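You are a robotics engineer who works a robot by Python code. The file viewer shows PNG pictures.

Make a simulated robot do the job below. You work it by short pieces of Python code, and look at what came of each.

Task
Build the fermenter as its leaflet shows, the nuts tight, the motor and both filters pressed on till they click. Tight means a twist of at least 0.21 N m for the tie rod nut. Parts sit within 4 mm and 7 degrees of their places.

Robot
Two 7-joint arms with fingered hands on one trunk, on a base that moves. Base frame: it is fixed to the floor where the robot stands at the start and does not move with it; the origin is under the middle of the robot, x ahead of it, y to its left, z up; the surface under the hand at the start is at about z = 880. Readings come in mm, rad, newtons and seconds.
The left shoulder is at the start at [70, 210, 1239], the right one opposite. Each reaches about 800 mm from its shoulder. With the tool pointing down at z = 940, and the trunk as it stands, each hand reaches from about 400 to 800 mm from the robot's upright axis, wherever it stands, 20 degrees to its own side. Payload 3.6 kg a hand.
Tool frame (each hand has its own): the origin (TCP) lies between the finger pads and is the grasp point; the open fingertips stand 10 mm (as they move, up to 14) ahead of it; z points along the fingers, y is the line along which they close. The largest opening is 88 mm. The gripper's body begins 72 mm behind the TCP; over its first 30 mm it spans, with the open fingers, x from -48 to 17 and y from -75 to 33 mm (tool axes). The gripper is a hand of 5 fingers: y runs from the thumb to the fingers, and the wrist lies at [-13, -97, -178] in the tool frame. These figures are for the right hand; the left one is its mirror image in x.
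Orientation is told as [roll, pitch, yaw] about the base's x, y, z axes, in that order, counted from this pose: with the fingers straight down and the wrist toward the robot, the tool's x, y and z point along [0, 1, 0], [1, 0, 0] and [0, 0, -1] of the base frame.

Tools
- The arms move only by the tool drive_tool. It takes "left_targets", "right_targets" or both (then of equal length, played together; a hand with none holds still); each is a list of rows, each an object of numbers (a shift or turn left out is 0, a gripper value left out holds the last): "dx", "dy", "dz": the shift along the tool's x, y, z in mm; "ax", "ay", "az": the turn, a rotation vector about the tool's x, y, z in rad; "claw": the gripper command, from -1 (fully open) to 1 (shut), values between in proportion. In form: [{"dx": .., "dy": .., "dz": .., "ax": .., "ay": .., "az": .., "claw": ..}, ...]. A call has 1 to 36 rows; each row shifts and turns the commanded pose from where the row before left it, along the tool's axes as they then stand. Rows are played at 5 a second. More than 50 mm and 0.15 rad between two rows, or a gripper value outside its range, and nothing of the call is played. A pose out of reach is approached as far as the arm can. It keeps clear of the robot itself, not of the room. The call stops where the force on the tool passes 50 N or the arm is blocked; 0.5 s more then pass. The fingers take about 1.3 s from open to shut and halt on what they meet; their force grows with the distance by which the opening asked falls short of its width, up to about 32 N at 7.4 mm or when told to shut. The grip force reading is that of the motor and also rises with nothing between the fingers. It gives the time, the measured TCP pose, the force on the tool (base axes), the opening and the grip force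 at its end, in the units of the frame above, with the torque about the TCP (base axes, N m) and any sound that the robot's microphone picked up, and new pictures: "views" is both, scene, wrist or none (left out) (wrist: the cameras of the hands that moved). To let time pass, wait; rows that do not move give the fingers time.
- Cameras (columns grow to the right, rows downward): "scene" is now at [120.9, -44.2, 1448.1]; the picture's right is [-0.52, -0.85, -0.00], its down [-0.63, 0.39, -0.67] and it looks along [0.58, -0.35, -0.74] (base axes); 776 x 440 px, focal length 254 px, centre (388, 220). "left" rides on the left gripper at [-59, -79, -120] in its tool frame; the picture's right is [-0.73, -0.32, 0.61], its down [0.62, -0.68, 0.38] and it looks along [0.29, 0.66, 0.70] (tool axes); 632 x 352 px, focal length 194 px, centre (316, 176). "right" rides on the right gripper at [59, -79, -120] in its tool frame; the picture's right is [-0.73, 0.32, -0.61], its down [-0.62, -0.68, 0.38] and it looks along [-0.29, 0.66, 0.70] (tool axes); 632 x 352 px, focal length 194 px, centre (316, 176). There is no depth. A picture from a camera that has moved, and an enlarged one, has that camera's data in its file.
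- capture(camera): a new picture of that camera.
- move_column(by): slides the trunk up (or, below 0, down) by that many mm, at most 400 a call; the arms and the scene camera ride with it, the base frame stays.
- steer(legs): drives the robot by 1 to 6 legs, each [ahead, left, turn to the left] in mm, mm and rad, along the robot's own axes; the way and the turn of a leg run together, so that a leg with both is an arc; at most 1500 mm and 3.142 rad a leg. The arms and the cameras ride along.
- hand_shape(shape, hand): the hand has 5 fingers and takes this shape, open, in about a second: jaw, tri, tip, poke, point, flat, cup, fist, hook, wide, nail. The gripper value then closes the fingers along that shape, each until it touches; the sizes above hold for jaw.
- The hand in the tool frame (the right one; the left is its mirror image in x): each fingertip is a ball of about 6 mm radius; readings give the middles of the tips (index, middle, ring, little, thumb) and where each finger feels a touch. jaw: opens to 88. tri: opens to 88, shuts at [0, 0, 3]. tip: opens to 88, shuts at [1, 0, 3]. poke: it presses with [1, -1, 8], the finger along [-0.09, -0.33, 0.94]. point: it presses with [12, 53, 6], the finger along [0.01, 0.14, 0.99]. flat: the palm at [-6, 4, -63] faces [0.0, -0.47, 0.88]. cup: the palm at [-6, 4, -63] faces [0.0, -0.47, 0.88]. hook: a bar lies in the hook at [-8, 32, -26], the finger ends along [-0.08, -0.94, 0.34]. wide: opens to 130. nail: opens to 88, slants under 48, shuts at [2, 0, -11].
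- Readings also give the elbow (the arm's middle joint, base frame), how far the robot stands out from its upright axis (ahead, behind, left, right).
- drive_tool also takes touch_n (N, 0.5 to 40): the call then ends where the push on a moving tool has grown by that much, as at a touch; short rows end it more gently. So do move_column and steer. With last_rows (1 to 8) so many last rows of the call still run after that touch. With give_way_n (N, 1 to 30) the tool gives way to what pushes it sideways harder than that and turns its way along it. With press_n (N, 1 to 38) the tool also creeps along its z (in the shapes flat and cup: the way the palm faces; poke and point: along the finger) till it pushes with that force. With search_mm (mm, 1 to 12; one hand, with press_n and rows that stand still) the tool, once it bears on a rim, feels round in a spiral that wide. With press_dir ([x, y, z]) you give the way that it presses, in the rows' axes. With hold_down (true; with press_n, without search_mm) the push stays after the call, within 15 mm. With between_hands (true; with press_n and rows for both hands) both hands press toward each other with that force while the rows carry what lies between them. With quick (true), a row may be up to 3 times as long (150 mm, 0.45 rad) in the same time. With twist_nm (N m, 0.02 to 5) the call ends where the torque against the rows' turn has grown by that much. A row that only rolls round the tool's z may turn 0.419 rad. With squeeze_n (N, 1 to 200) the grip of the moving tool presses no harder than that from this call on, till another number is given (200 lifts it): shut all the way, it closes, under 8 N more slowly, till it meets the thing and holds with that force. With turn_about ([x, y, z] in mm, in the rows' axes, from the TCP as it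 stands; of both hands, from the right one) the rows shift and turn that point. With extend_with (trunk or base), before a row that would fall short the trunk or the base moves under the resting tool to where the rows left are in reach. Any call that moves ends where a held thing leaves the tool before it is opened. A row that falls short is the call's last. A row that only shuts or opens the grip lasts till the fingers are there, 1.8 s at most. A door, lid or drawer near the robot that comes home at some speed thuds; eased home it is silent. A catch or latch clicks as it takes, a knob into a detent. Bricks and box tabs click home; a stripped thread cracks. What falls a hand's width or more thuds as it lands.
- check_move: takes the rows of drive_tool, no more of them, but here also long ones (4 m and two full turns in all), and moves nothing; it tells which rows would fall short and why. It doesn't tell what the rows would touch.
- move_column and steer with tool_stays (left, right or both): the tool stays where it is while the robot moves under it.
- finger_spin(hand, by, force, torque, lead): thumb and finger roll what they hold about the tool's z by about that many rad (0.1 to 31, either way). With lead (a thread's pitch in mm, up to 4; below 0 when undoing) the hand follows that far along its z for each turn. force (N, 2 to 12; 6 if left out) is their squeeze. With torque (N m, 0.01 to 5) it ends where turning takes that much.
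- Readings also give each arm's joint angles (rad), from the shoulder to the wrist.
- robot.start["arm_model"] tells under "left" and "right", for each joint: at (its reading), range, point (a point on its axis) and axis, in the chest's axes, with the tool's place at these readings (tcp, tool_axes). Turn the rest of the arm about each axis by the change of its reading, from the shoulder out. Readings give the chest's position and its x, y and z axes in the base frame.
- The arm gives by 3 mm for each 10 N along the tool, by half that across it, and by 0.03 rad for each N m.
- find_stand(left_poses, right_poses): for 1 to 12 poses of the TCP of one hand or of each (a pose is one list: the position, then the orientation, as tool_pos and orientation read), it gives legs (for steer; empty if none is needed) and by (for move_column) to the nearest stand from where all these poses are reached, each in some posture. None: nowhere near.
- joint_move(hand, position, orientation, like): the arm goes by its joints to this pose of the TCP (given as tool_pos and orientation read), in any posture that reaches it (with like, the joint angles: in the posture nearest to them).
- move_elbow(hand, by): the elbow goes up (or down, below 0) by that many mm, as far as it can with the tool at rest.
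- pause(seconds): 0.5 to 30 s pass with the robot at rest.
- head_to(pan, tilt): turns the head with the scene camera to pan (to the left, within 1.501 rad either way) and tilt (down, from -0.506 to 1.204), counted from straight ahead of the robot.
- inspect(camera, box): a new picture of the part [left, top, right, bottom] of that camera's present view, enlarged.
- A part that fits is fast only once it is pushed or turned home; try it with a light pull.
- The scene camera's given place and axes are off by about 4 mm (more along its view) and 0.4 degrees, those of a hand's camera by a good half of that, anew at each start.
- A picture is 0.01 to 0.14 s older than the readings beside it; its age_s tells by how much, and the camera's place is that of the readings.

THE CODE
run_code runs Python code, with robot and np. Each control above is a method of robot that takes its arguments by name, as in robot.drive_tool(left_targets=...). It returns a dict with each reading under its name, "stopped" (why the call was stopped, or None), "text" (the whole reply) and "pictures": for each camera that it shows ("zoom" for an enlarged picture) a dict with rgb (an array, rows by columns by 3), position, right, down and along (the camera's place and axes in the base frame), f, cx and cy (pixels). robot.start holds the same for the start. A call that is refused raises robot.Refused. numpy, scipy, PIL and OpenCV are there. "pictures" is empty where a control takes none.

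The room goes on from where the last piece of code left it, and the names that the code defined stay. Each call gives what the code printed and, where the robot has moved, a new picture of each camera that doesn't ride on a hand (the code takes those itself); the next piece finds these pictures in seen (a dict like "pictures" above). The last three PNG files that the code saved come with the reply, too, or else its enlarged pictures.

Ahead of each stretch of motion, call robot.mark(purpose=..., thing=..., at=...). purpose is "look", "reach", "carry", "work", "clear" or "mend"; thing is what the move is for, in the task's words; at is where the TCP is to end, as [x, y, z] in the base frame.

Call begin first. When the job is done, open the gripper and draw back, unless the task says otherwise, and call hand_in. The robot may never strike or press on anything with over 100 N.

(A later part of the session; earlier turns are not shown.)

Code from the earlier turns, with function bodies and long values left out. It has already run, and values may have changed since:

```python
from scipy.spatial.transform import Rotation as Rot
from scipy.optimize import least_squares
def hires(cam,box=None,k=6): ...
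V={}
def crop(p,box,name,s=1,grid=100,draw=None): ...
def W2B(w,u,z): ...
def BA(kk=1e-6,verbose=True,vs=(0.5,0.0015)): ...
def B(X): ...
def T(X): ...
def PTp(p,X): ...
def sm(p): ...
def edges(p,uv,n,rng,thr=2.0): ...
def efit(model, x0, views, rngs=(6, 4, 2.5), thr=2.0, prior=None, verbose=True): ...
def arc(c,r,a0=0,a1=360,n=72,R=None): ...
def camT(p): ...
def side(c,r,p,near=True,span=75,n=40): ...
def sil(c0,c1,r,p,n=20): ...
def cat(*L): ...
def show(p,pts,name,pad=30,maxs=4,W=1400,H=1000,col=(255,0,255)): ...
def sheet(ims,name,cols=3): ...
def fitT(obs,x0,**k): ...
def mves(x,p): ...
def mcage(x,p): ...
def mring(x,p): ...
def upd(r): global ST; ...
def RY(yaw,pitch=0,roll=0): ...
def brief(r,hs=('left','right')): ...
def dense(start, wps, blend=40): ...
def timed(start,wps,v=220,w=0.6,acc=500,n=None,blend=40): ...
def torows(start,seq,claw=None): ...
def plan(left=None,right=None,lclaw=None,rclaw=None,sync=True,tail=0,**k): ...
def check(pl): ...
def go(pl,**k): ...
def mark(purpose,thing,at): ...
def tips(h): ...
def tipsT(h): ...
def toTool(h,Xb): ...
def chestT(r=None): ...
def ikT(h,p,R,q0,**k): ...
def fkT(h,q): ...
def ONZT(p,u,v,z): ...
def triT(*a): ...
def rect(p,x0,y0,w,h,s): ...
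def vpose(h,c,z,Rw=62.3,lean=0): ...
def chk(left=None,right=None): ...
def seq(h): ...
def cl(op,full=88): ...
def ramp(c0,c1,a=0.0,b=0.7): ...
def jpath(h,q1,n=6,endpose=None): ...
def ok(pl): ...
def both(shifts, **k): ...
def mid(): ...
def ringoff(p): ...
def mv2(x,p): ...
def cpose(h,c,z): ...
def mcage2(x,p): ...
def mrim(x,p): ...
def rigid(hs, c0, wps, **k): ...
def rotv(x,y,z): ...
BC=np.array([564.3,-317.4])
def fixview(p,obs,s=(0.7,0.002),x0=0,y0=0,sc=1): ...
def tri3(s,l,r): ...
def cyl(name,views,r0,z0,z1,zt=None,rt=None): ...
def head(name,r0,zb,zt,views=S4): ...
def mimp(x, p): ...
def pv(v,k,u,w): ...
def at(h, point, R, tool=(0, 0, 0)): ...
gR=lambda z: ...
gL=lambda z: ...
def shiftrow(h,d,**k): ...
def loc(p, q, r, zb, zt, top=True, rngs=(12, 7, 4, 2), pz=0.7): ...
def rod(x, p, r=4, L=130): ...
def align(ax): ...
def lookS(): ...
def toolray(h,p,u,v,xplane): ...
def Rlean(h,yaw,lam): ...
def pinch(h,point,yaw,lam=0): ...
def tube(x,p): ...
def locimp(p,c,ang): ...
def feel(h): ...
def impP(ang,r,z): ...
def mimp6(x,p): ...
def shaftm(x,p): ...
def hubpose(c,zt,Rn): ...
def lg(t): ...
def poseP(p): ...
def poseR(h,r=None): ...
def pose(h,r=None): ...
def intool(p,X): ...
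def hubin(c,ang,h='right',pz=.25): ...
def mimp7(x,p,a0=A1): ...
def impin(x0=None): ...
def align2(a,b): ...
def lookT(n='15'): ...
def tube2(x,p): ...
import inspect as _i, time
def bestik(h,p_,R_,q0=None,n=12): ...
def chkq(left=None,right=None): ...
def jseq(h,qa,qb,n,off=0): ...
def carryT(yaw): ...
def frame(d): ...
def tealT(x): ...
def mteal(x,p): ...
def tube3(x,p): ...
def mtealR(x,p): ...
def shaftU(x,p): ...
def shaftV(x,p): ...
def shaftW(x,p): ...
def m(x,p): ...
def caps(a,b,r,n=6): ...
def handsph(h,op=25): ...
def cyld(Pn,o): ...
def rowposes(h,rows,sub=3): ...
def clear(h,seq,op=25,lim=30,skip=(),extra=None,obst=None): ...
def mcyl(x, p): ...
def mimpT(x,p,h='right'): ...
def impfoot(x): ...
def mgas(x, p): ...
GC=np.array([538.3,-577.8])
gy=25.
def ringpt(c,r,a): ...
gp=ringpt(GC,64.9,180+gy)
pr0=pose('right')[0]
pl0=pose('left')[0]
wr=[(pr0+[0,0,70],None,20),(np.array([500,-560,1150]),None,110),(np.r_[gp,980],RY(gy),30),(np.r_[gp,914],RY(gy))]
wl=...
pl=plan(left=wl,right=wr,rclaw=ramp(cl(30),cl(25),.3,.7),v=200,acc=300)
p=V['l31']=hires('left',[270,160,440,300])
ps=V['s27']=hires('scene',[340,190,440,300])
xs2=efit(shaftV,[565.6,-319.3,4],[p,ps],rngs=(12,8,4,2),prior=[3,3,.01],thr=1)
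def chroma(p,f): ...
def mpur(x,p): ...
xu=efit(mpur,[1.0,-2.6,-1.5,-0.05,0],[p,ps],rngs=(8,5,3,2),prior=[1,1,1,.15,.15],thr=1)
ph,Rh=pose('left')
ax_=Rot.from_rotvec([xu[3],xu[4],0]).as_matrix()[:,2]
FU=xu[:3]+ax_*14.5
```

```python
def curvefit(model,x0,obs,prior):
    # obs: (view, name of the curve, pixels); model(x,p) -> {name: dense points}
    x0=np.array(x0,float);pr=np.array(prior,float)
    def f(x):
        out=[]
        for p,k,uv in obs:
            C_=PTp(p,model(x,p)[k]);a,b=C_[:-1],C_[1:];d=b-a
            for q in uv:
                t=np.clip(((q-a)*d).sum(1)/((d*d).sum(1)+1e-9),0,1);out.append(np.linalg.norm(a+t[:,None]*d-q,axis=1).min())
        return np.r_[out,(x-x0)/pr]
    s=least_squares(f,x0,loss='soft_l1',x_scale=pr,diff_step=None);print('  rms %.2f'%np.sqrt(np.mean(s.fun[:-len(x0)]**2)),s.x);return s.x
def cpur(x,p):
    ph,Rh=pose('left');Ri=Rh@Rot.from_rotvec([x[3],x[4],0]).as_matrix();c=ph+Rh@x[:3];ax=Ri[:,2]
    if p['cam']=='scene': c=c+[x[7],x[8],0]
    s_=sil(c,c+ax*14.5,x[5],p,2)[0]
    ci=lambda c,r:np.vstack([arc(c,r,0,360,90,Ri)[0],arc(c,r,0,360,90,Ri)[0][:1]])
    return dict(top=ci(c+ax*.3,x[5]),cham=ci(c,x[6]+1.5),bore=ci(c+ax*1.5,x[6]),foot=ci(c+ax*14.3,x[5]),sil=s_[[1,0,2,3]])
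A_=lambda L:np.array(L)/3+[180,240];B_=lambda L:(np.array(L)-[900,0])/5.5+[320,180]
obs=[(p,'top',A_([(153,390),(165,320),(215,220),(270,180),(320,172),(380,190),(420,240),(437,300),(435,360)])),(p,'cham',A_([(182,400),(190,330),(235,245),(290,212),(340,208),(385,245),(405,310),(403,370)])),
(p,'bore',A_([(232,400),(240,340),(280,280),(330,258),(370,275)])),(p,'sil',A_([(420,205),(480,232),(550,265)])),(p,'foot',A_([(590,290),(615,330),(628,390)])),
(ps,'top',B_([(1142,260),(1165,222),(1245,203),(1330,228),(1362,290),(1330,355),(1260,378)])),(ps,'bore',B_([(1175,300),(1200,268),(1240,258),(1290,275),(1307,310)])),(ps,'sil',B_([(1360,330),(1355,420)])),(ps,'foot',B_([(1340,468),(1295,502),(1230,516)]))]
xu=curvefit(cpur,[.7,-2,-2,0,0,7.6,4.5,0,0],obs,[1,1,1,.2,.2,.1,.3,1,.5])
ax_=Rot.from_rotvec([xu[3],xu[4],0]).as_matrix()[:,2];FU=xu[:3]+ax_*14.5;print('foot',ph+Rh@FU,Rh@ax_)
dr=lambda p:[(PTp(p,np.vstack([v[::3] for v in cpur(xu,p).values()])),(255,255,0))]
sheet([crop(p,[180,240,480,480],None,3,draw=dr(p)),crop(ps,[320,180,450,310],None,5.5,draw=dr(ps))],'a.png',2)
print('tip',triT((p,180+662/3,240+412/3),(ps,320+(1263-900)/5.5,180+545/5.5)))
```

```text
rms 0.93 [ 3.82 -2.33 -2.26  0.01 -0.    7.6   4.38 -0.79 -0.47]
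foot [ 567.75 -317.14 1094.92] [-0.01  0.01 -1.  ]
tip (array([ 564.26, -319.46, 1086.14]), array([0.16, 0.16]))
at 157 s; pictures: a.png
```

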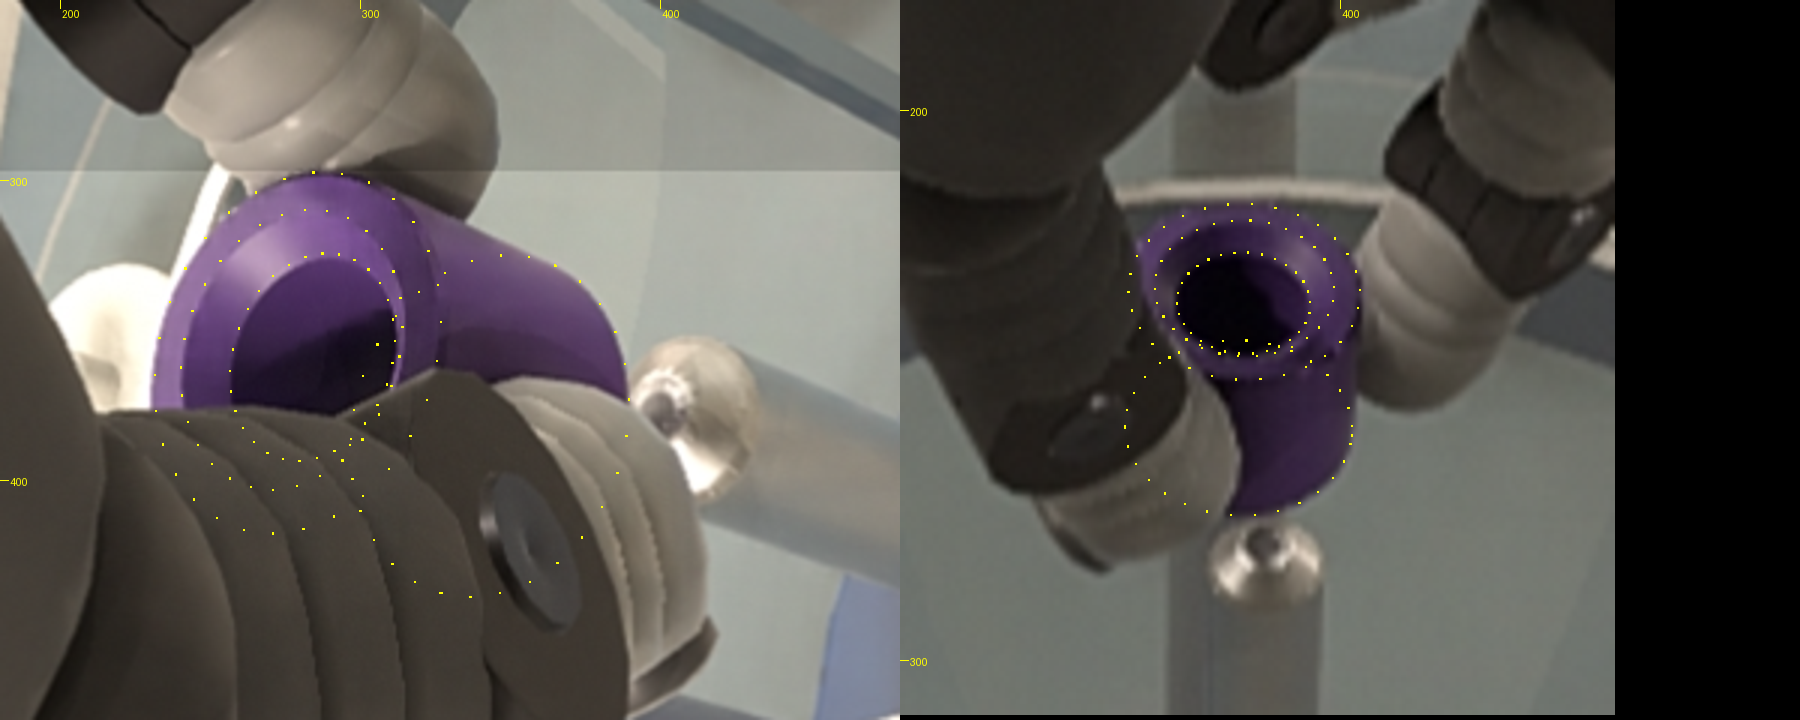

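```python
STOP=np.array([564.5,-319.3,1086.]);FU2=FU+[0.2,0,0]
w=[at('left',STOP+[0,0,3.5],Rh,FU2)+(1.5,),at('left',STOP+[0,0,-25],Rh,FU2)]
pl=plan(left=w,v=28,acc=60);print([(round(x['dx'],1),round(x['dz'],1)) for x in pl['left_targets']])
mark('carry','purple spacer',w[-1][0]);r=go(pl,touch_n=1.5);feel('left')
p=V['l32']=hires('left',[270,160,440,300],k=4)
crop(p,[0,0,680,560],'a.png',1.5)
```

```text
[(-0.7, 0.9), (-2.0, 2.6), (-1.5, 4.8), (-0.0, 5.4), (-0.0, 5.4), (-0.0, 5.4), (-0.0, 5.2), (-0.0, 3.3), (-0.0, 1.1)]
t 159.6 stopped: None
  left [ 561.45 -322.28 1073.22] [  0.02   0.36 -55.44] F [-0.07 -0.12 -0.7 ] M [-0.02  0.03  0.01] w 7.7 gf 2.5 q [ 1.35  0.59 -1.52  1.94  1.1  -0.97  0.46]
  > left_touch: [[0.5, 5.8, 3.9], -, -, -, [0.5, -6.9, 2.0]]
  > left joints allow a turn about the tool's z of: [1.745, -2.443]
  tips [[-1.0, 10.2, 4.3], [-1.0, -12.1, 3.4]]
at 160 s; pictures: scene, a.png
```

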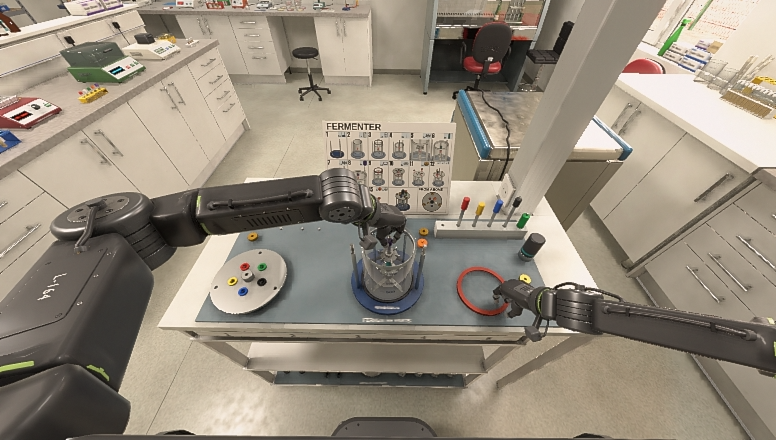

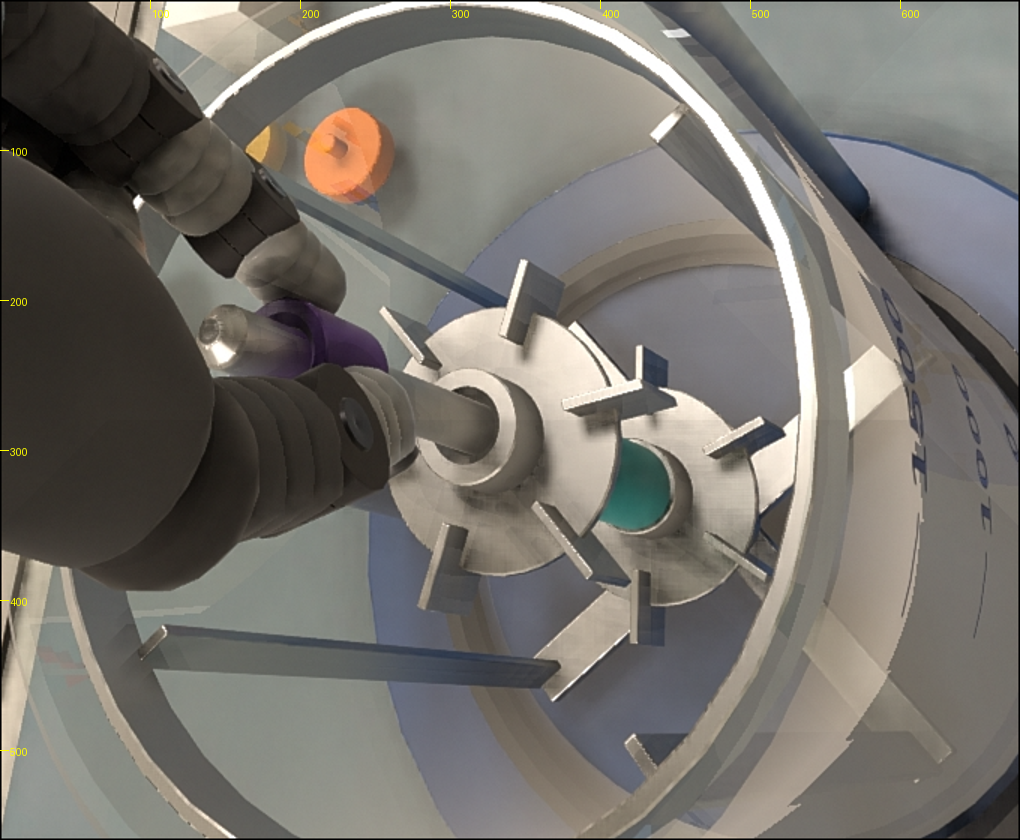

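```python
pr_=V['r28']=hires('right',[130,40,380,300],k=4)
red=chroma(pr_,lambda r,g,b:(r-g)/(r+g+b+20)*700+40)
def mgas2(x,p):
    c=np.array(x[:2]);return cat(arc(np.r_[c,x[2]],x[3],20,170,50),arc(np.r_[c,x[2]],x[4],20,170,50),arc(np.r_[c,x[2]],x[3],290,380,20),arc(np.r_[c,x[2]],x[4],290,380,20))
xg2=efit(mgas2,[*GC,896.5,70.1,59.7],[pr_],rngs=(10,5,3,2),prior=[3,3,3,.01,.2],thr=1)
xg3=efit(mgas2,xg2,[pr_,V['s26']],rngs=(5,3,2),prior=[3,3,3,1,1],thr=1)
print(pose('right')[0],ringpt(xg2,64.9,205))
crop(pr_,[0,0,1000,1040],'a.png',1,draw=[(PTp(pr_,mgas2(xg2,pr_)[0]),(0,255,255)),(PTp(pr_,tipsT('right')),(0,255,0))])
```

```text
n 116 inl 0.99 med 0.20 [ 539.65 -577.39  897.95   70.1    59.66]
  n 212 inl 0.87 med 0.46 [ 537.98 -576.55  899.27   68.69   58.32]
[ 482.46 -605.13  915.23] [ 480.83 -604.82]
at 160 s; pictures: a.png
```

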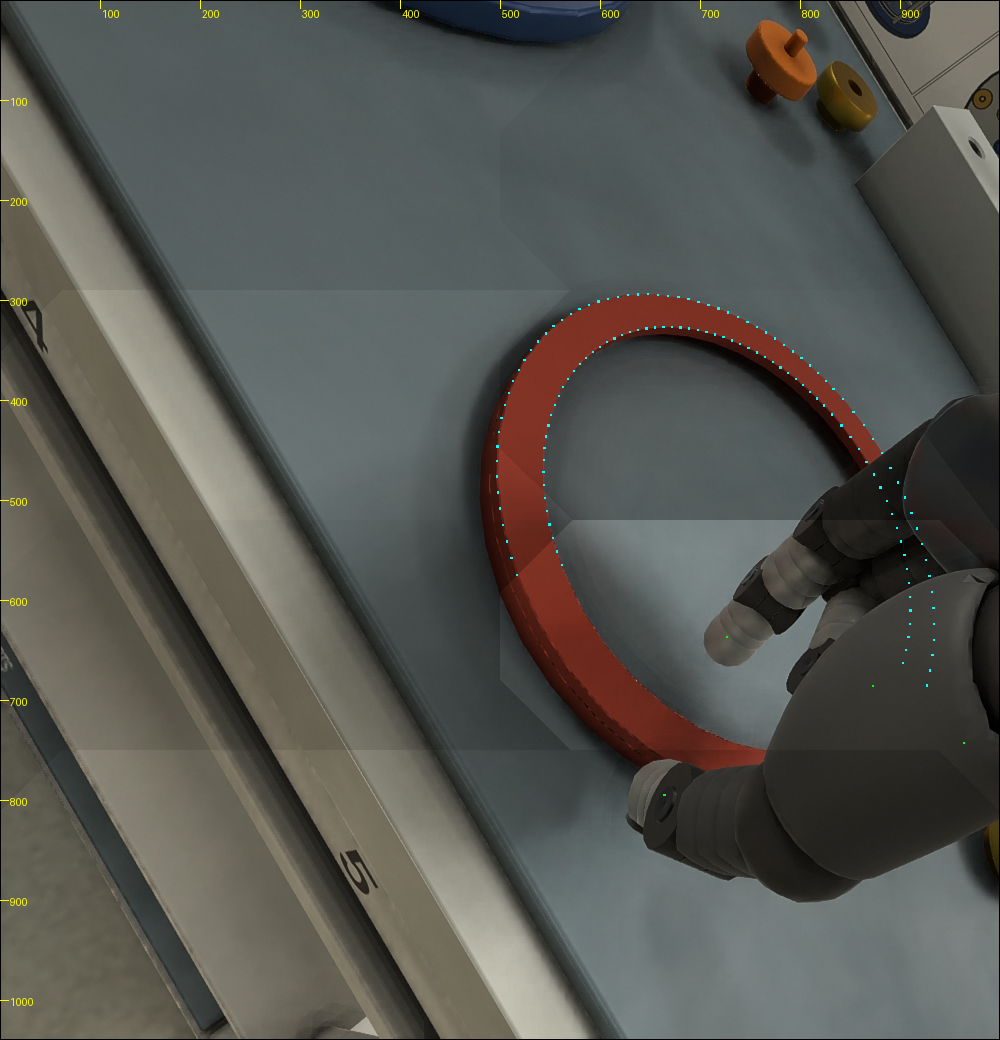

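```python
GC=np.array([539.4,-577.3]);gp=ringpt(GC,64.9,205)
pl=plan(right=[(np.r_[gp,899.2],RY(25))],v=40,acc=100,tail=2)
pl['left_targets']=[dict(claw=cl(30))]*len(pl['right_targets'])
mark('reach','gasket',np.r_[gp,899.2]);r=go(pl);feel('right');feel('left')
p=V['l33']=hires('left',[270,160,440,300],k=4)
pr_=V['r29']=hires('right',[130,40,380,300],k=4)
xg2=efit(mgas2,xg2,[pr_],rngs=(10,5,3,2),prior=[3,3,3,.01,.2],thr=1);print(intool(pr_,np.r_[ringpt(xg2,64.9,205),xg2[2]]))
sheet([crop(p,[0,0,680,560],None,1.3),crop(pr_,[400,200,1000,950],None,1,draw=[(PTp(pr_,mgas2(xg2,pr_)[0]),(0,255,255)),(PTp(pr_,tipsT('right')),(0,255,0))])],'a.png',2)
```

```text
t 161.0 stopped: None
  left [ 561.56 -322.17 1073.36] [  0.03   0.34 -55.43] F [-0.52 -0.36  0.3 ] M [ 0.    0.03 -0.01] w 27.2 gf 0.0 q [ 1.35  0.59 -1.52  1.94  1.1  -0.97  0.46]
  right [ 480.16 -604.77  897.61] [-0.26 -0.25 24.83] F [-0.07 -0.12  0.9 ] M [ 0.02 -0.    0.04] w 24.4 gf 0.1 q [ 1.22  1.33 -2.08  2.04  0.2  -0.43  1.18]
  > left_mean force: [-0.2, -0.08, -0.2]
  > right_mean force: [0.55, 0.08, -0.12]
  > left joints allow a turn about the tool's z of: [1.745, -2.443]
  > right joints allow a turn about the tool's z of: [1.047, -0.349]
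  tips [[0.6, 18.8, 4.3], [-0.3, -18.9, 3.3]]
  tips [[-1.4, 21.7, 3.9], [0.8, -22.2, 2.6]]
  n 124 inl 0.99 med 0.23 [ 538.97 -577.65  896.39   70.1    59.69]
[-0.27 -0.14  1.22]
at 161 s; pictures: scene, a.png
```

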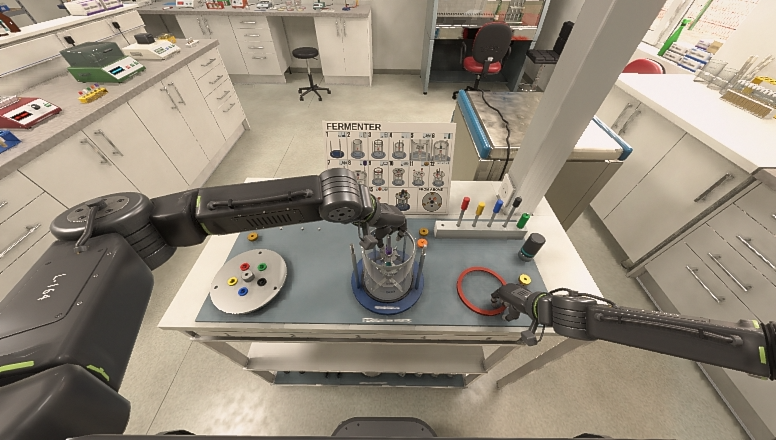

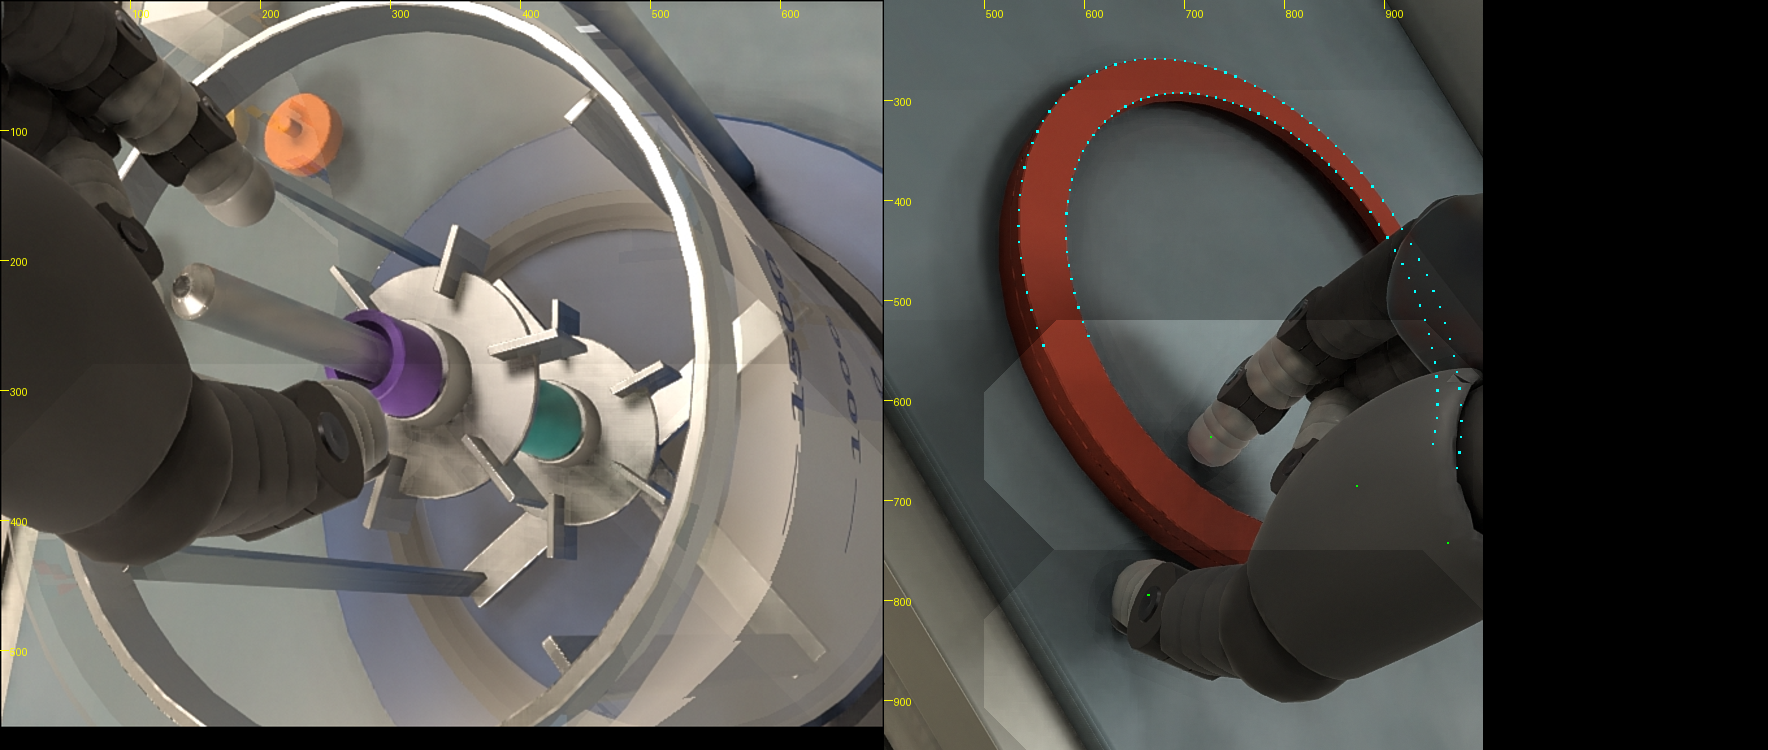

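```python
LH=np.array([553.9,58.25])
for yaw in (-15,-25,-35,-45,-55):
    o=[]
    for P_ in ([*LH,925],[*LH,1135],[564.5,-317.5,1140],[564.5,-317.5,1092]):
        b=bestik('left',np.array(P_),RY(yaw),n=3);o.append(None if b is None else (round(float(b[0]),2),b[1][4:].round(1).tolist()))
    print(yaw,o)
ps=V['s28']=hires('scene',[200,240,300,325])
crop(ps,[0,0,774,510],'a.png',2)
for k in V:
    p=V[k];X_=np.r_[LH,905];uv=PTp(p,X_[None])[0];H_,W_=p['rgb'].shape[:2]
    if 0<uv[0]<W_ and 0<uv[1]<H_ and (B(X_)-p['position'])@p['along']>0: print(k,uv.round(0),(W_,H_),round(p['f']),np.linalg.norm(camT(p)-X_).round(0),camT(p).round(0))
```

```text
-15 [(0.75, [0.9, -0.4, 0.5]), (0.48, [1.4, -0.9, 0.3]), (0.35, [1.1, -1.1, 1.6]), (0.33, [0.9, -1.1, 1.6])]
-25 [(0.81, [1.3, -0.4, -0.0]), (0.5, [1.6, -0.9, -0.0]), (0.39, [1.1, -1.0, 1.3]), (0.38, [0.9, -1.0, 1.4])]
-35 [(0.88, [1.7, -0.4, -0.5]), (0.47, [1.7, -0.9, -0.3]), (0.44, [1.1, -1.0, 1.1]), (0.43, [1.0, -1.0, 1.1])]
-45 [(0.86, [1.9, -0.6, -0.9]), (0.41, [1.9, -1.0, -0.6]), (0.48, [1.2, -0.9, 0.8]), (0.49, [1.1, -0.9, 0.8])]
-55 [(0.71, [2.0, -0.7, -1.2]), (0.33, [2.0, -1.1, -0.8]), (0.51, [1.3, -0.9, 0.5]), (0.53, [1.2, -0.9, 0.5])]
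s0 [ 567. 1082.] (2550, 1560) 1526 701.0 [ 121.   -7. 1453.]
l0 [ 668. 1352.] (2052, 1920) 1166 457.0 [ 435.  -32. 1337.]
r0 [874. 452.] (2520, 1992) 1166 599.0 [ 355. -271. 1365.]
s1 [389. 981.] (2340, 1320) 1526 807.0 [ 212. -318. 1532.]
l1 [ 214. 1665.] (2292, 1692) 1166 733.0 [ 497. -464. 1416.]
l2 [1399. 1886.] (1830, 1902) 1166 301.0 [ 517.   14. 1200.]
r2 [852. 421.] (1140, 1440) 1166 444.0 [ 516. -264. 1208.]
r3 [443.  20.] (640, 680) 777 693.0 [ 508. -456. 1366.]
s28 [391. 231.] (774, 510) 1526 806.0 [ 213. -316. 1532.]
at 161 s; pictures: a.png
```

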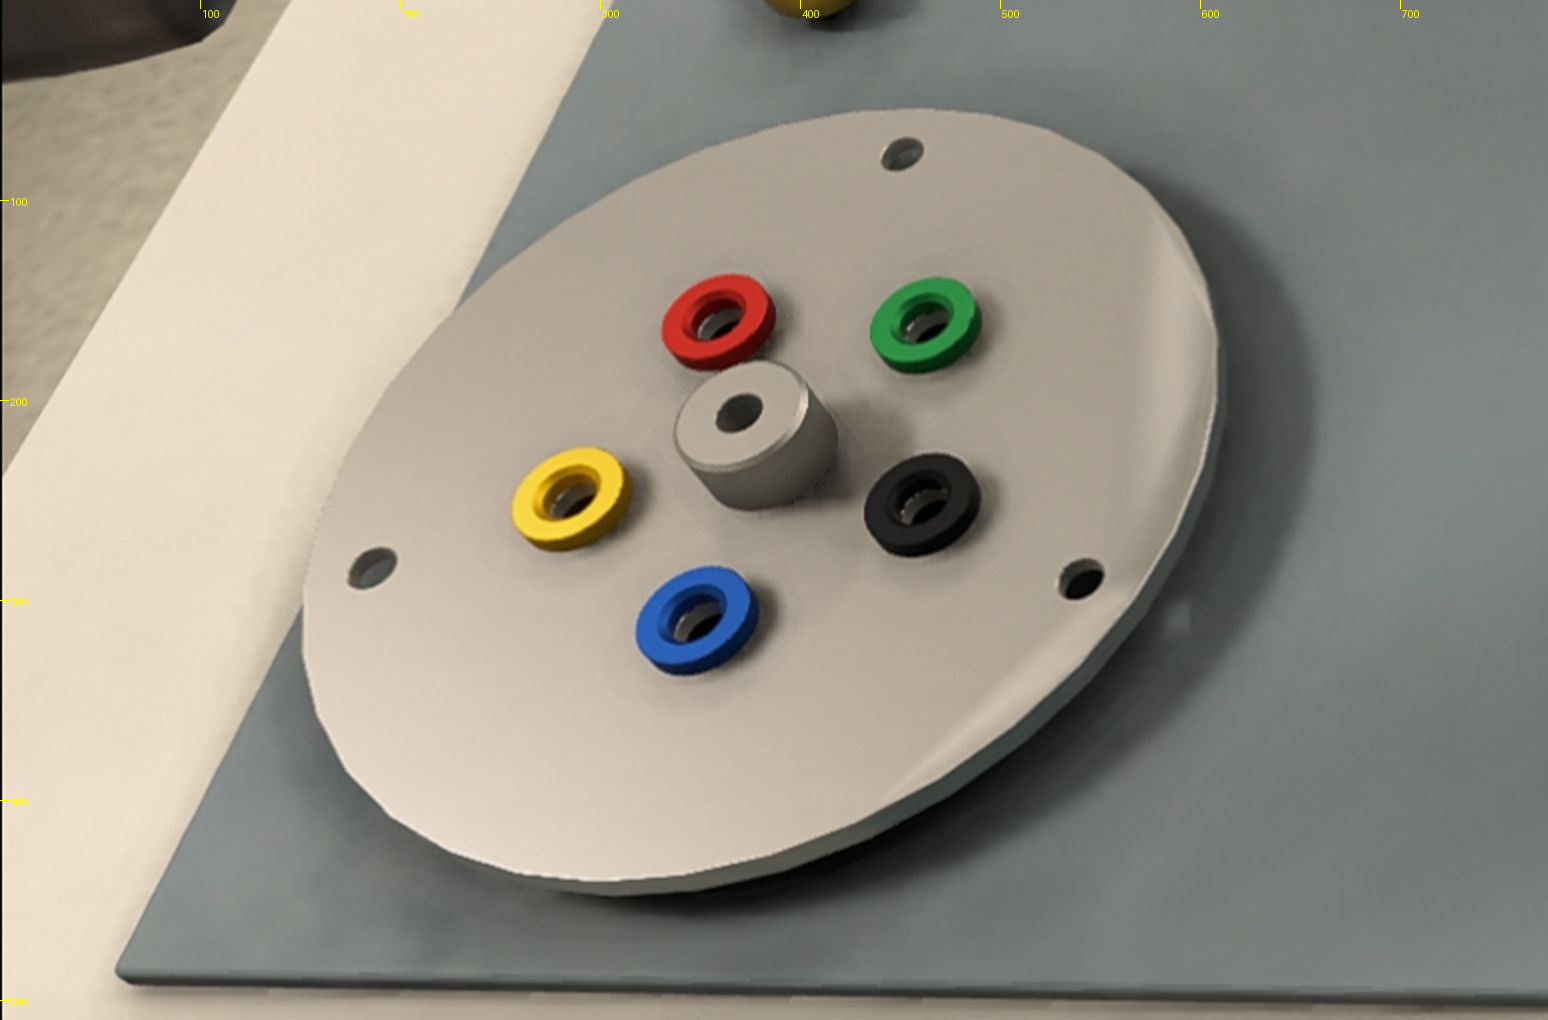

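```python
pl0=pose('left')[0]
wl=[(pl0+[0,0,65],None,20),(np.array([556,-60,1145]),None,110),(np.r_[LH,1000],RY(-45),30),(np.r_[LH,952],RY(-45))]
pl=plan(left=wl,lclaw=ramp(cl(30),cl(48),.3,.7),v=260,acc=400);clear('left',pl,48)
pl['right_targets']=[dict(claw=1.0)]*len(pl['left_targets'])
if ok(pl):
    mark('reach','gasket',np.r_[gp,898]);r=go(pl,squeeze_n=10);feel('right')
    pr_=V['r30']=hires('right',[130,40,380,300],k=4)
    def mgasT(x,p):
        # centre of the top face in the tool frame, tilt about tool x and y
        ph,Rh=pose('right');Ri=Rh@Rot.from_rotvec([x[3],x[4],0]).as_matrix();c=ph+Rh@x[:3]
        return cat(arc(c,70.1,-70,100,60,Ri),arc(c,59.7,-80,100,60,Ri))
    xgt=efit(mgasT,[0,65,1.2,0,0],[pr_],rngs=(14,8,5,3,2),prior=[3,3,3,.1,.1],thr=1)
    crop(pr_,[400,200,1000,950],'a.png',1.2,draw=[(PTp(pr_,mgasT(xgt,pr_)[0]),(0,255,255)),(PTp(pr_,tipsT('right')),(0,255,0))])
```

```text
left clear {'vessel': (1.5, 0, [-0.0, -30.0, 2.0]), 'lid': (28.0, 42, [-0.0, -30.0, 2.0]), 'boss': (17.8, 42, [-0.0, -30.0, 2.0])} of 43
Traceback (most recent call last):
  File "code122", line 6, in <module>
    mark('reach','gasket',np.r_[gp,898]);r=go(pl,squeeze_n=10);feel('right')
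                                           ~~^^^^^^^^^^^^^^^^^
  File "code19", line 66, in go
    r=upd(robot.drive_tool(**pl,**k));brief(r,[h for h in ('left','right') if h+'_targets' in pl]);return r
          ~~~~~~~~~~~~~~~~^^^^^^^^^^
Refused: row 5 steps farther than a row can; nothing moved
at 161 s; pictures: scene
```

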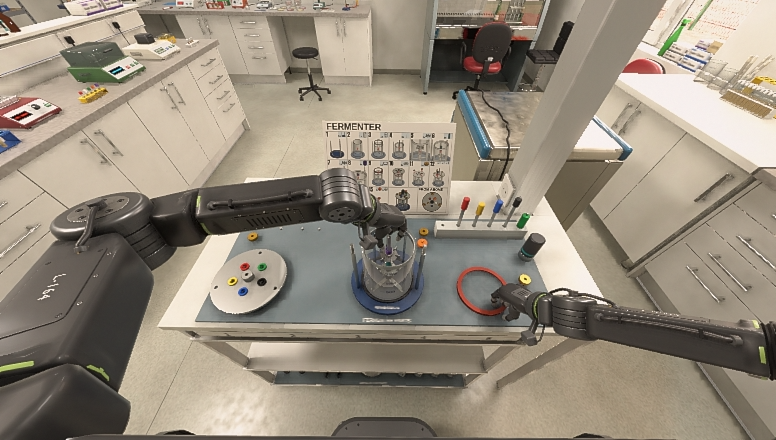

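```python
def mgasT(x,p):
    # centre of the top face in the tool frame, tilt about tool x and y
    ph,Rh=pose('right');Ri=Rh@Rot.from_rotvec([x[3],x[4],0]).as_matrix();c=ph+Rh@x[:3]
    return cat(arc(c,70.1,-70,75,60,Ri),arc(c,59.7,-80,75,60,Ri))
pl=plan(left=wl,lclaw=ramp(cl(30),cl(48),.3,.7),v=240,acc=400)
pl['right_targets']=[dict(claw=1.0)]*len(pl['left_targets'])
if ok(pl):
    mark('reach','gasket',np.r_[gp,898]);r=go(pl,squeeze_n=10);feel('right')
    pr_=V['r30']=hires('right',[130,40,380,300],k=4)
    xgt=efit(mgasT,[0,65,1.2,0,0],[pr_],rngs=(14,8,5,3,2),prior=[3,3,3,.1,.1],thr=1)
    crop(pr_,[400,200,1000,950],'a.png',1.2,draw=[(PTp(pr_,mgasT(xgt,pr_)[0]),(0,255,255)),(PTp(pr_,tipsT('right')),(0,255,0))])
```

```text
t 165.3 stopped: None
  left [551.17  54.59 950.78] [ -0.2    0.01 -44.95] F [-0.99 -0.91 -0.4 ] M [0.02 0.02 0.02] w 48.3 gf 0.0 q [ 1.03  1.34 -1.54  1.63  1.94 -0.56 -0.84]
  right [ 479.89 -604.46  898.67] [-0.21 -0.33 24.79] F [-0.07 -0.12  1.1 ] M [ 0.02 -0.    0.02] w 2.6 gf 9.8 q [ 1.22  1.33 -2.08  2.04  0.2  -0.42  1.18]
  > right_touch: [[2.2, 4.0, 4.1], -, -, -, [-0.5, -5.1, 3.2]]
  > left joints allow a turn about the tool's z of: [1.571, -0.175]
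  > right joints allow a turn about the tool's z of: [1.047, -0.349]
  tips [[1.6, 7.4, 3.7], [0.4, -8.6, 2.1]]
  n 61 inl 0.95 med 0.30 [  1.85  42.36 -18.5    0.1    0.05]
at 165 s; pictures: scene, a.png
```

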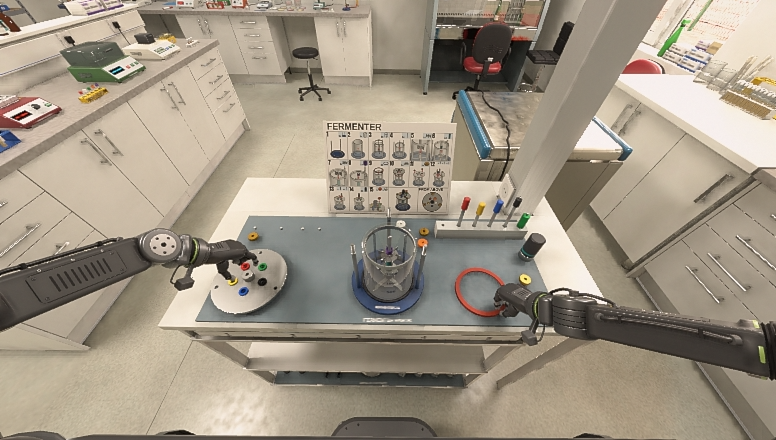

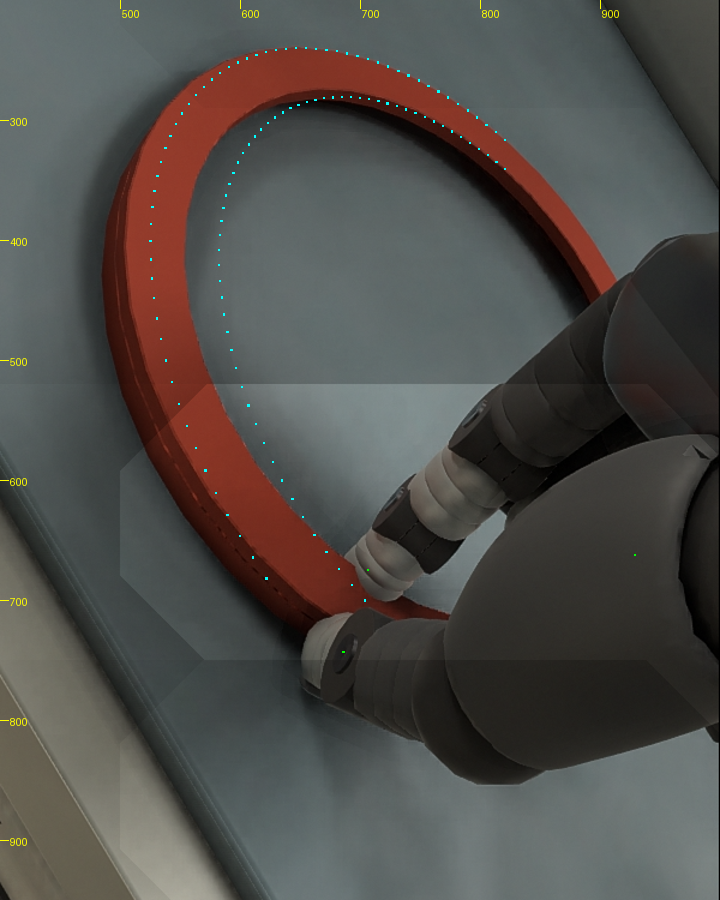

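```python
xgt=efit(mgasT,[9,64,1.5,0,0],[pr_],rngs=(10,6,3,2),prior=[3,1,.5,.03,.03],thr=1)
ph,Rh=pose('right');mark('carry','gasket',np.r_[ringpt(BC,65,195),1085])
r=go(plan(right=[(ph+[0,0,22],None)],v=40,acc=100));feel('right')
pr_=V['r31']=hires('right',[130,40,380,300],k=4)
ps=V['s31']=hires('scene',[440,250,530,330])
xgt=efit(mgasT,xgt,[pr_],rngs=(14,10,6,3,2),prior=[3,1,.5,.1,.1],thr=1)
sheet([crop(pr_,[400,200,1000,950],None,1,draw=[(PTp(pr_,mgasT(xgt,pr_)[0]),(0,255,255)),(PTp(pr_,tipsT('right')),(0,255,0))]),crop(ps,[150,30,650,480],None,1.6,draw=[(PTp(ps,mgasT(xgt,ps)[0]),(0,255,255))])],'a.png',2)
```

```text
n 120 inl 1.00 med 0.23 [ 6.98 63.97  1.19  0.01  0.  ]
t 166.6 stopped: None
  right [ 479.01 -604.74  920.77] [-0.15 -0.16 24.86] F [-0.59  0.25 -0.3 ] M [-0.03 -0.02 -0.03] w 2.8 gf 10.0 q [ 1.3   1.37 -2.1   2.1   0.32 -0.45  1.07]
  > right_touch: [[3.0, 4.3, 3.8], -, -, -, [1.2, -4.0, 2.1]]
  > right joints allow a turn about the tool's z of: [1.047, -0.175]
  tips [[5.1, 6.8, 3.5], [0.2, -8.1, 1.7]]
  n 39 inl 0.87 med 0.48 [ 7.6  64.26  1.11  0.01 -0.04]
at 167 s; pictures: scene, a.png
```

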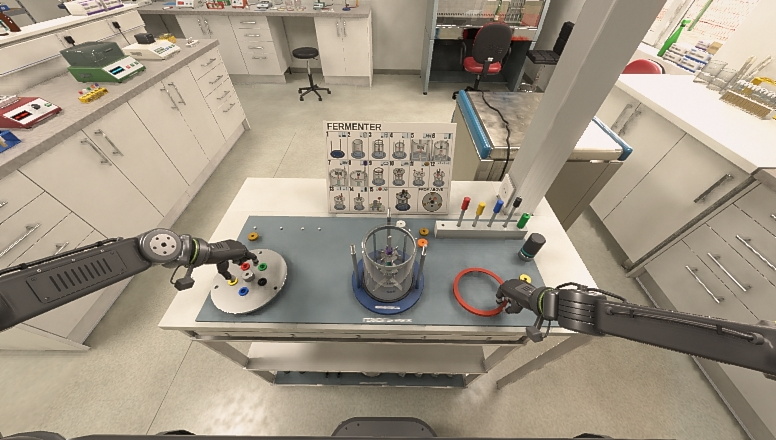

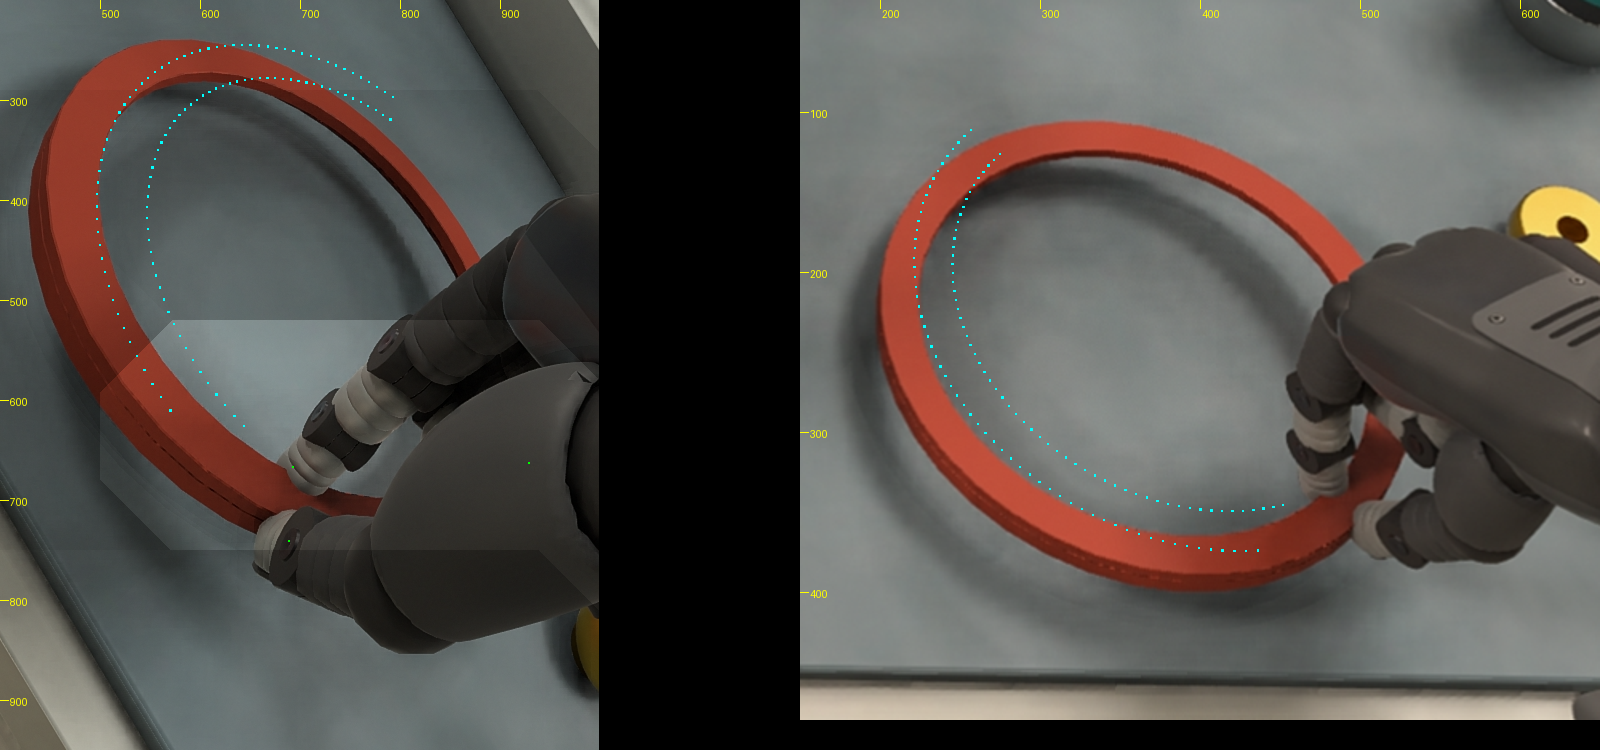

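```python
def mgasT(x,p):
    ph,Rh=pose('right');Ri=Rh@Rot.from_rotvec([x[3],x[4],0]).as_matrix();c=ph+Rh@x[:3]
    if p['cam']=='scene': return cat(arc(c,70.1,-65,190,80,Ri),arc(c,59.7,-75,190,80,Ri))
    return cat(arc(c,70.1,-85,130,70,Ri),arc(c,59.7,-85,130,70,Ri))
def gasfit(x0,views):
    best=None
    for dx in (0,-5,5,10):
        for rx in (0,.06,.12):
            x=np.array(x0,float)+[dx,0,rx*60,rx,0]
            x=efit(mgasT,x,views,rngs=(12,8,4,2),prior=[3,2,3,.1,.1],thr=1,verbose=False)
            sc=0
            for p in views:
                a,b=mgasT(x,p);ua,ub=PTp(p,a),PTp(p,b);t=ub-ua;t/=np.linalg.norm(t,axis=1)[:,None];e,okk=edges(p,ua,np.stack([-t[:,1],t[:,0]],1),2.5,3);sc+=okk.sum()
            if best is None or sc>best[0]: best=(sc,x)
    print(best);return best[1]
xgt=gasfit([17,61,1.5,0,0],[pr_,ps])
sheet([crop(pr_,[400,200,1000,950],None,1,draw=[(PTp(pr_,mgasT(xgt,pr_)[0]),(0,255,255)),(PTp(pr_,tipsT('right')),(0,255,0))]),crop(ps,[150,30,650,480],None,1.6,draw=[(PTp(ps,mgasT(xgt,ps)[0]),(0,255,255))])],'a.png',2)
p=hires('right',[260,170,365,260]);crop(p,[0,0,630,540],'b.png',2)
```

```text
(np.int64(298), array([17.66, 62.66,  7.81,  0.1 , -0.02]))
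at 167 s; pictures: a.png, b.png
```

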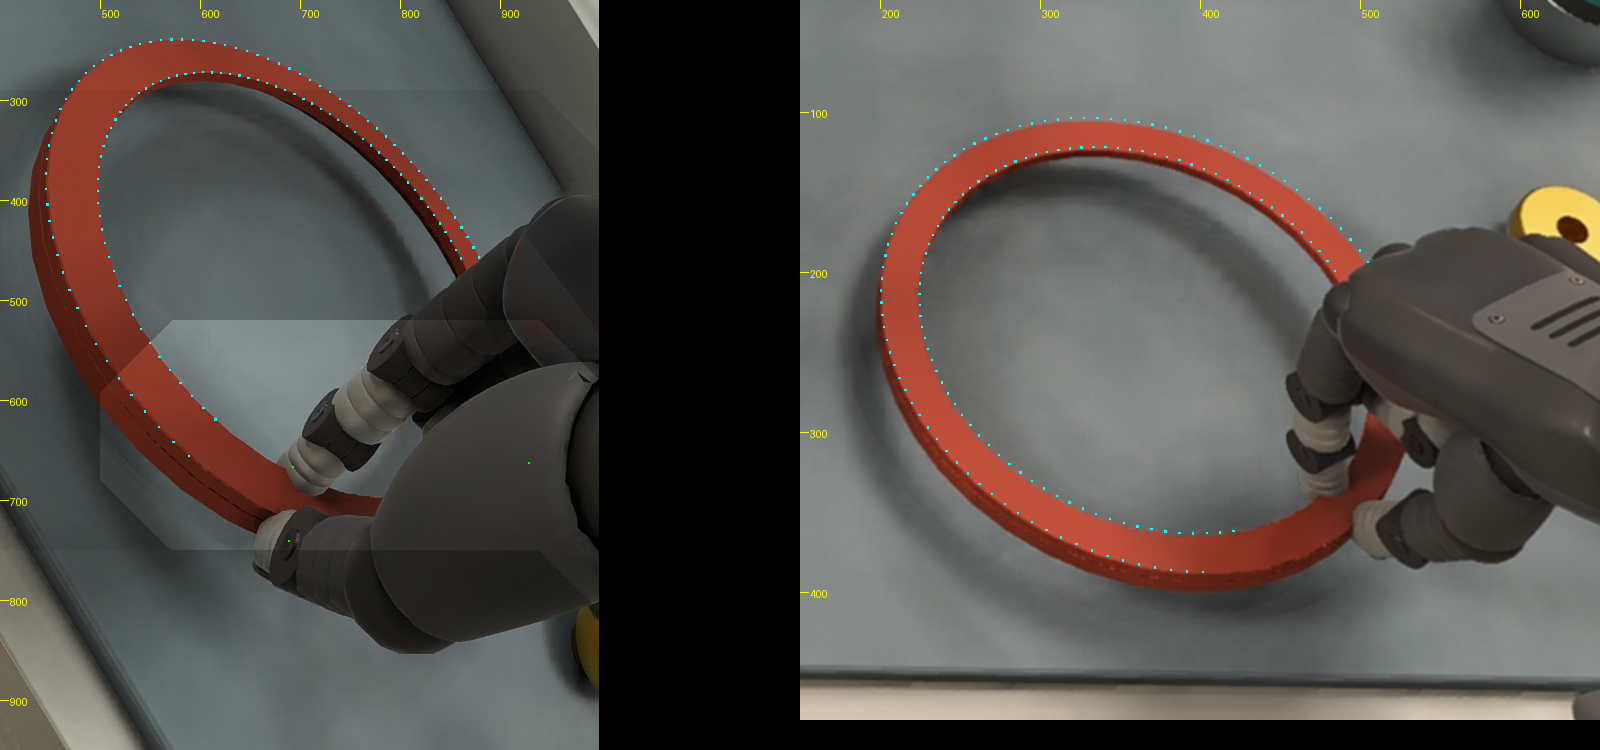

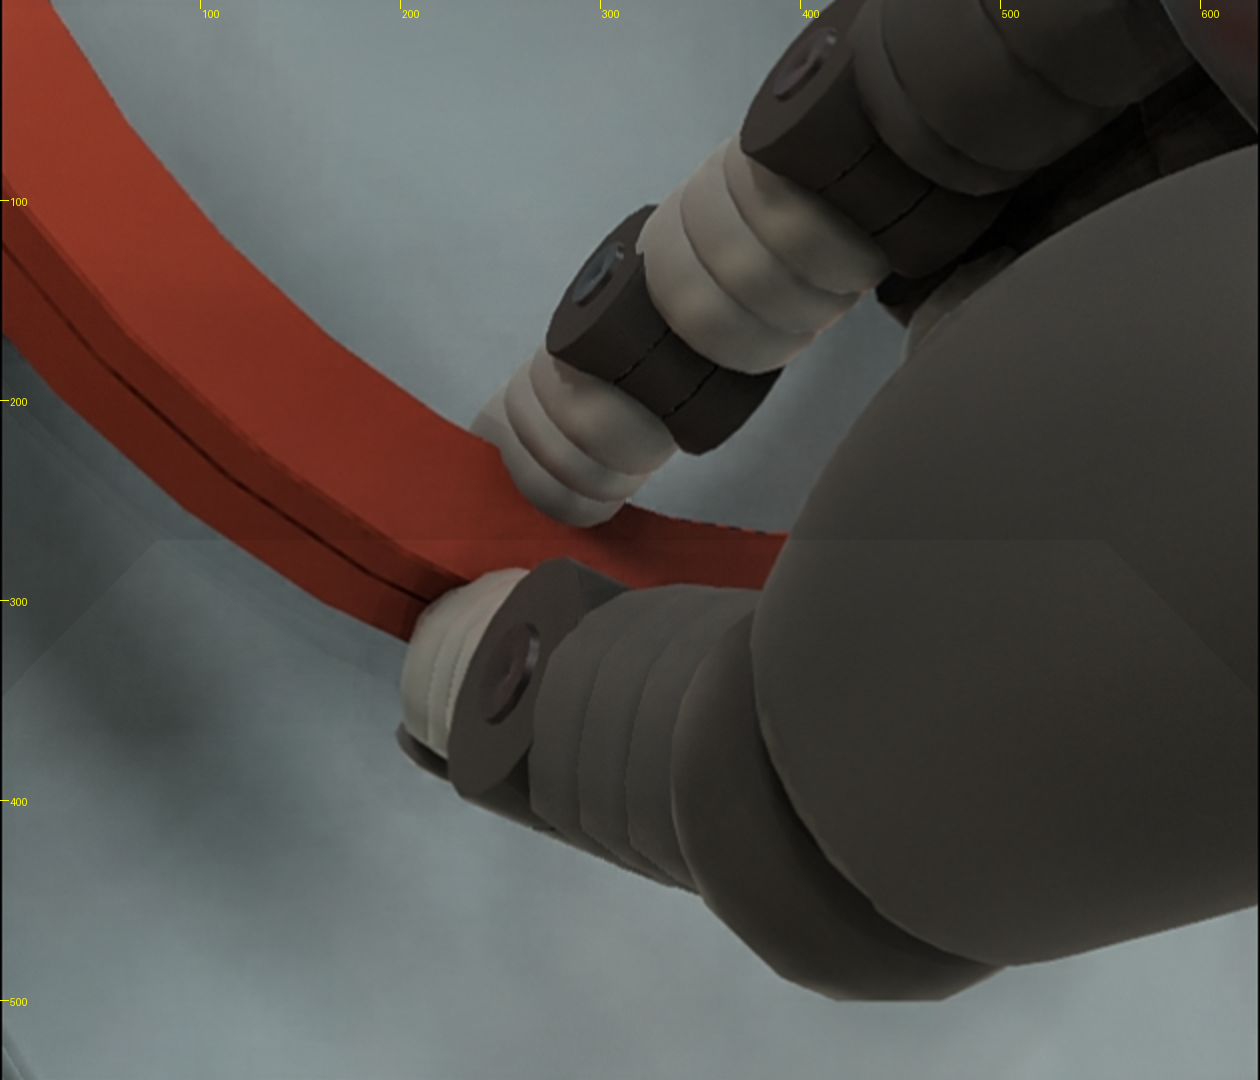

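```python
mark('reach','lid',np.r_[LH,926]);r=upd(robot.hand_shape(shape='tri',hand='left'));brief(r);feel('right');print(tips('left'))
pr_=V['r32']=hires('right',[130,40,380,300],k=4)
ps=V['s32']=hires('scene',[440,250,530,330])
xgt=gasfit(xgt,[pr_,ps])
sheet([crop(pr_,[400,200,1000,950],None,1,draw=[(PTp(pr_,mgasT(xgt,pr_)[0]),(0,255,255)),(PTp(pr_,tipsT('right')),(0,255,0))]),crop(ps,[150,30,650,480],None,1.6,draw=[(PTp(ps,mgasT(xgt,ps)[0]),(0,255,255))])],'a.png',2)
```

```text
t 167.5 stopped: None
  left [551.23  54.36 950.78] [ -0.19   0.02 -44.99] F [ 0.23  0.27 -0.2 ] M [-0.01  0.01  0.01] w 79.4 gf 0.1 q [ 1.03  1.34 -1.54  1.63  1.94 -0.56 -0.84]
  right [ 479.17 -604.72  920.68] [-0.13 -0.18 24.88] F [ 0.69 -0.22 -0.6 ] M [-0.02  0.06  0.01] w 2.4 gf 10.4 q [ 1.3   1.37 -2.1   2.1   0.32 -0.45  1.07]
  > right_touch: [[1.8, 4.5, 2.5], -, -, -, [2.7, -3.9, 2.7]]
  tips [[0.8, 5.4, 4.5], [3.5, -7.8, 2.5]]
[[ -6.3  47.3   2.9]
 [  7.8  46.3   2.8]
 [ 20.9  -5.  -47. ]
 [ 31.   -7.  -52.1]
 [  0.9 -49.6   0.5]]
(np.int64(128), array([15.66, 57.78,  6.06,  0.18, -0.05]))
at 169 s; pictures: scene, a.png
```

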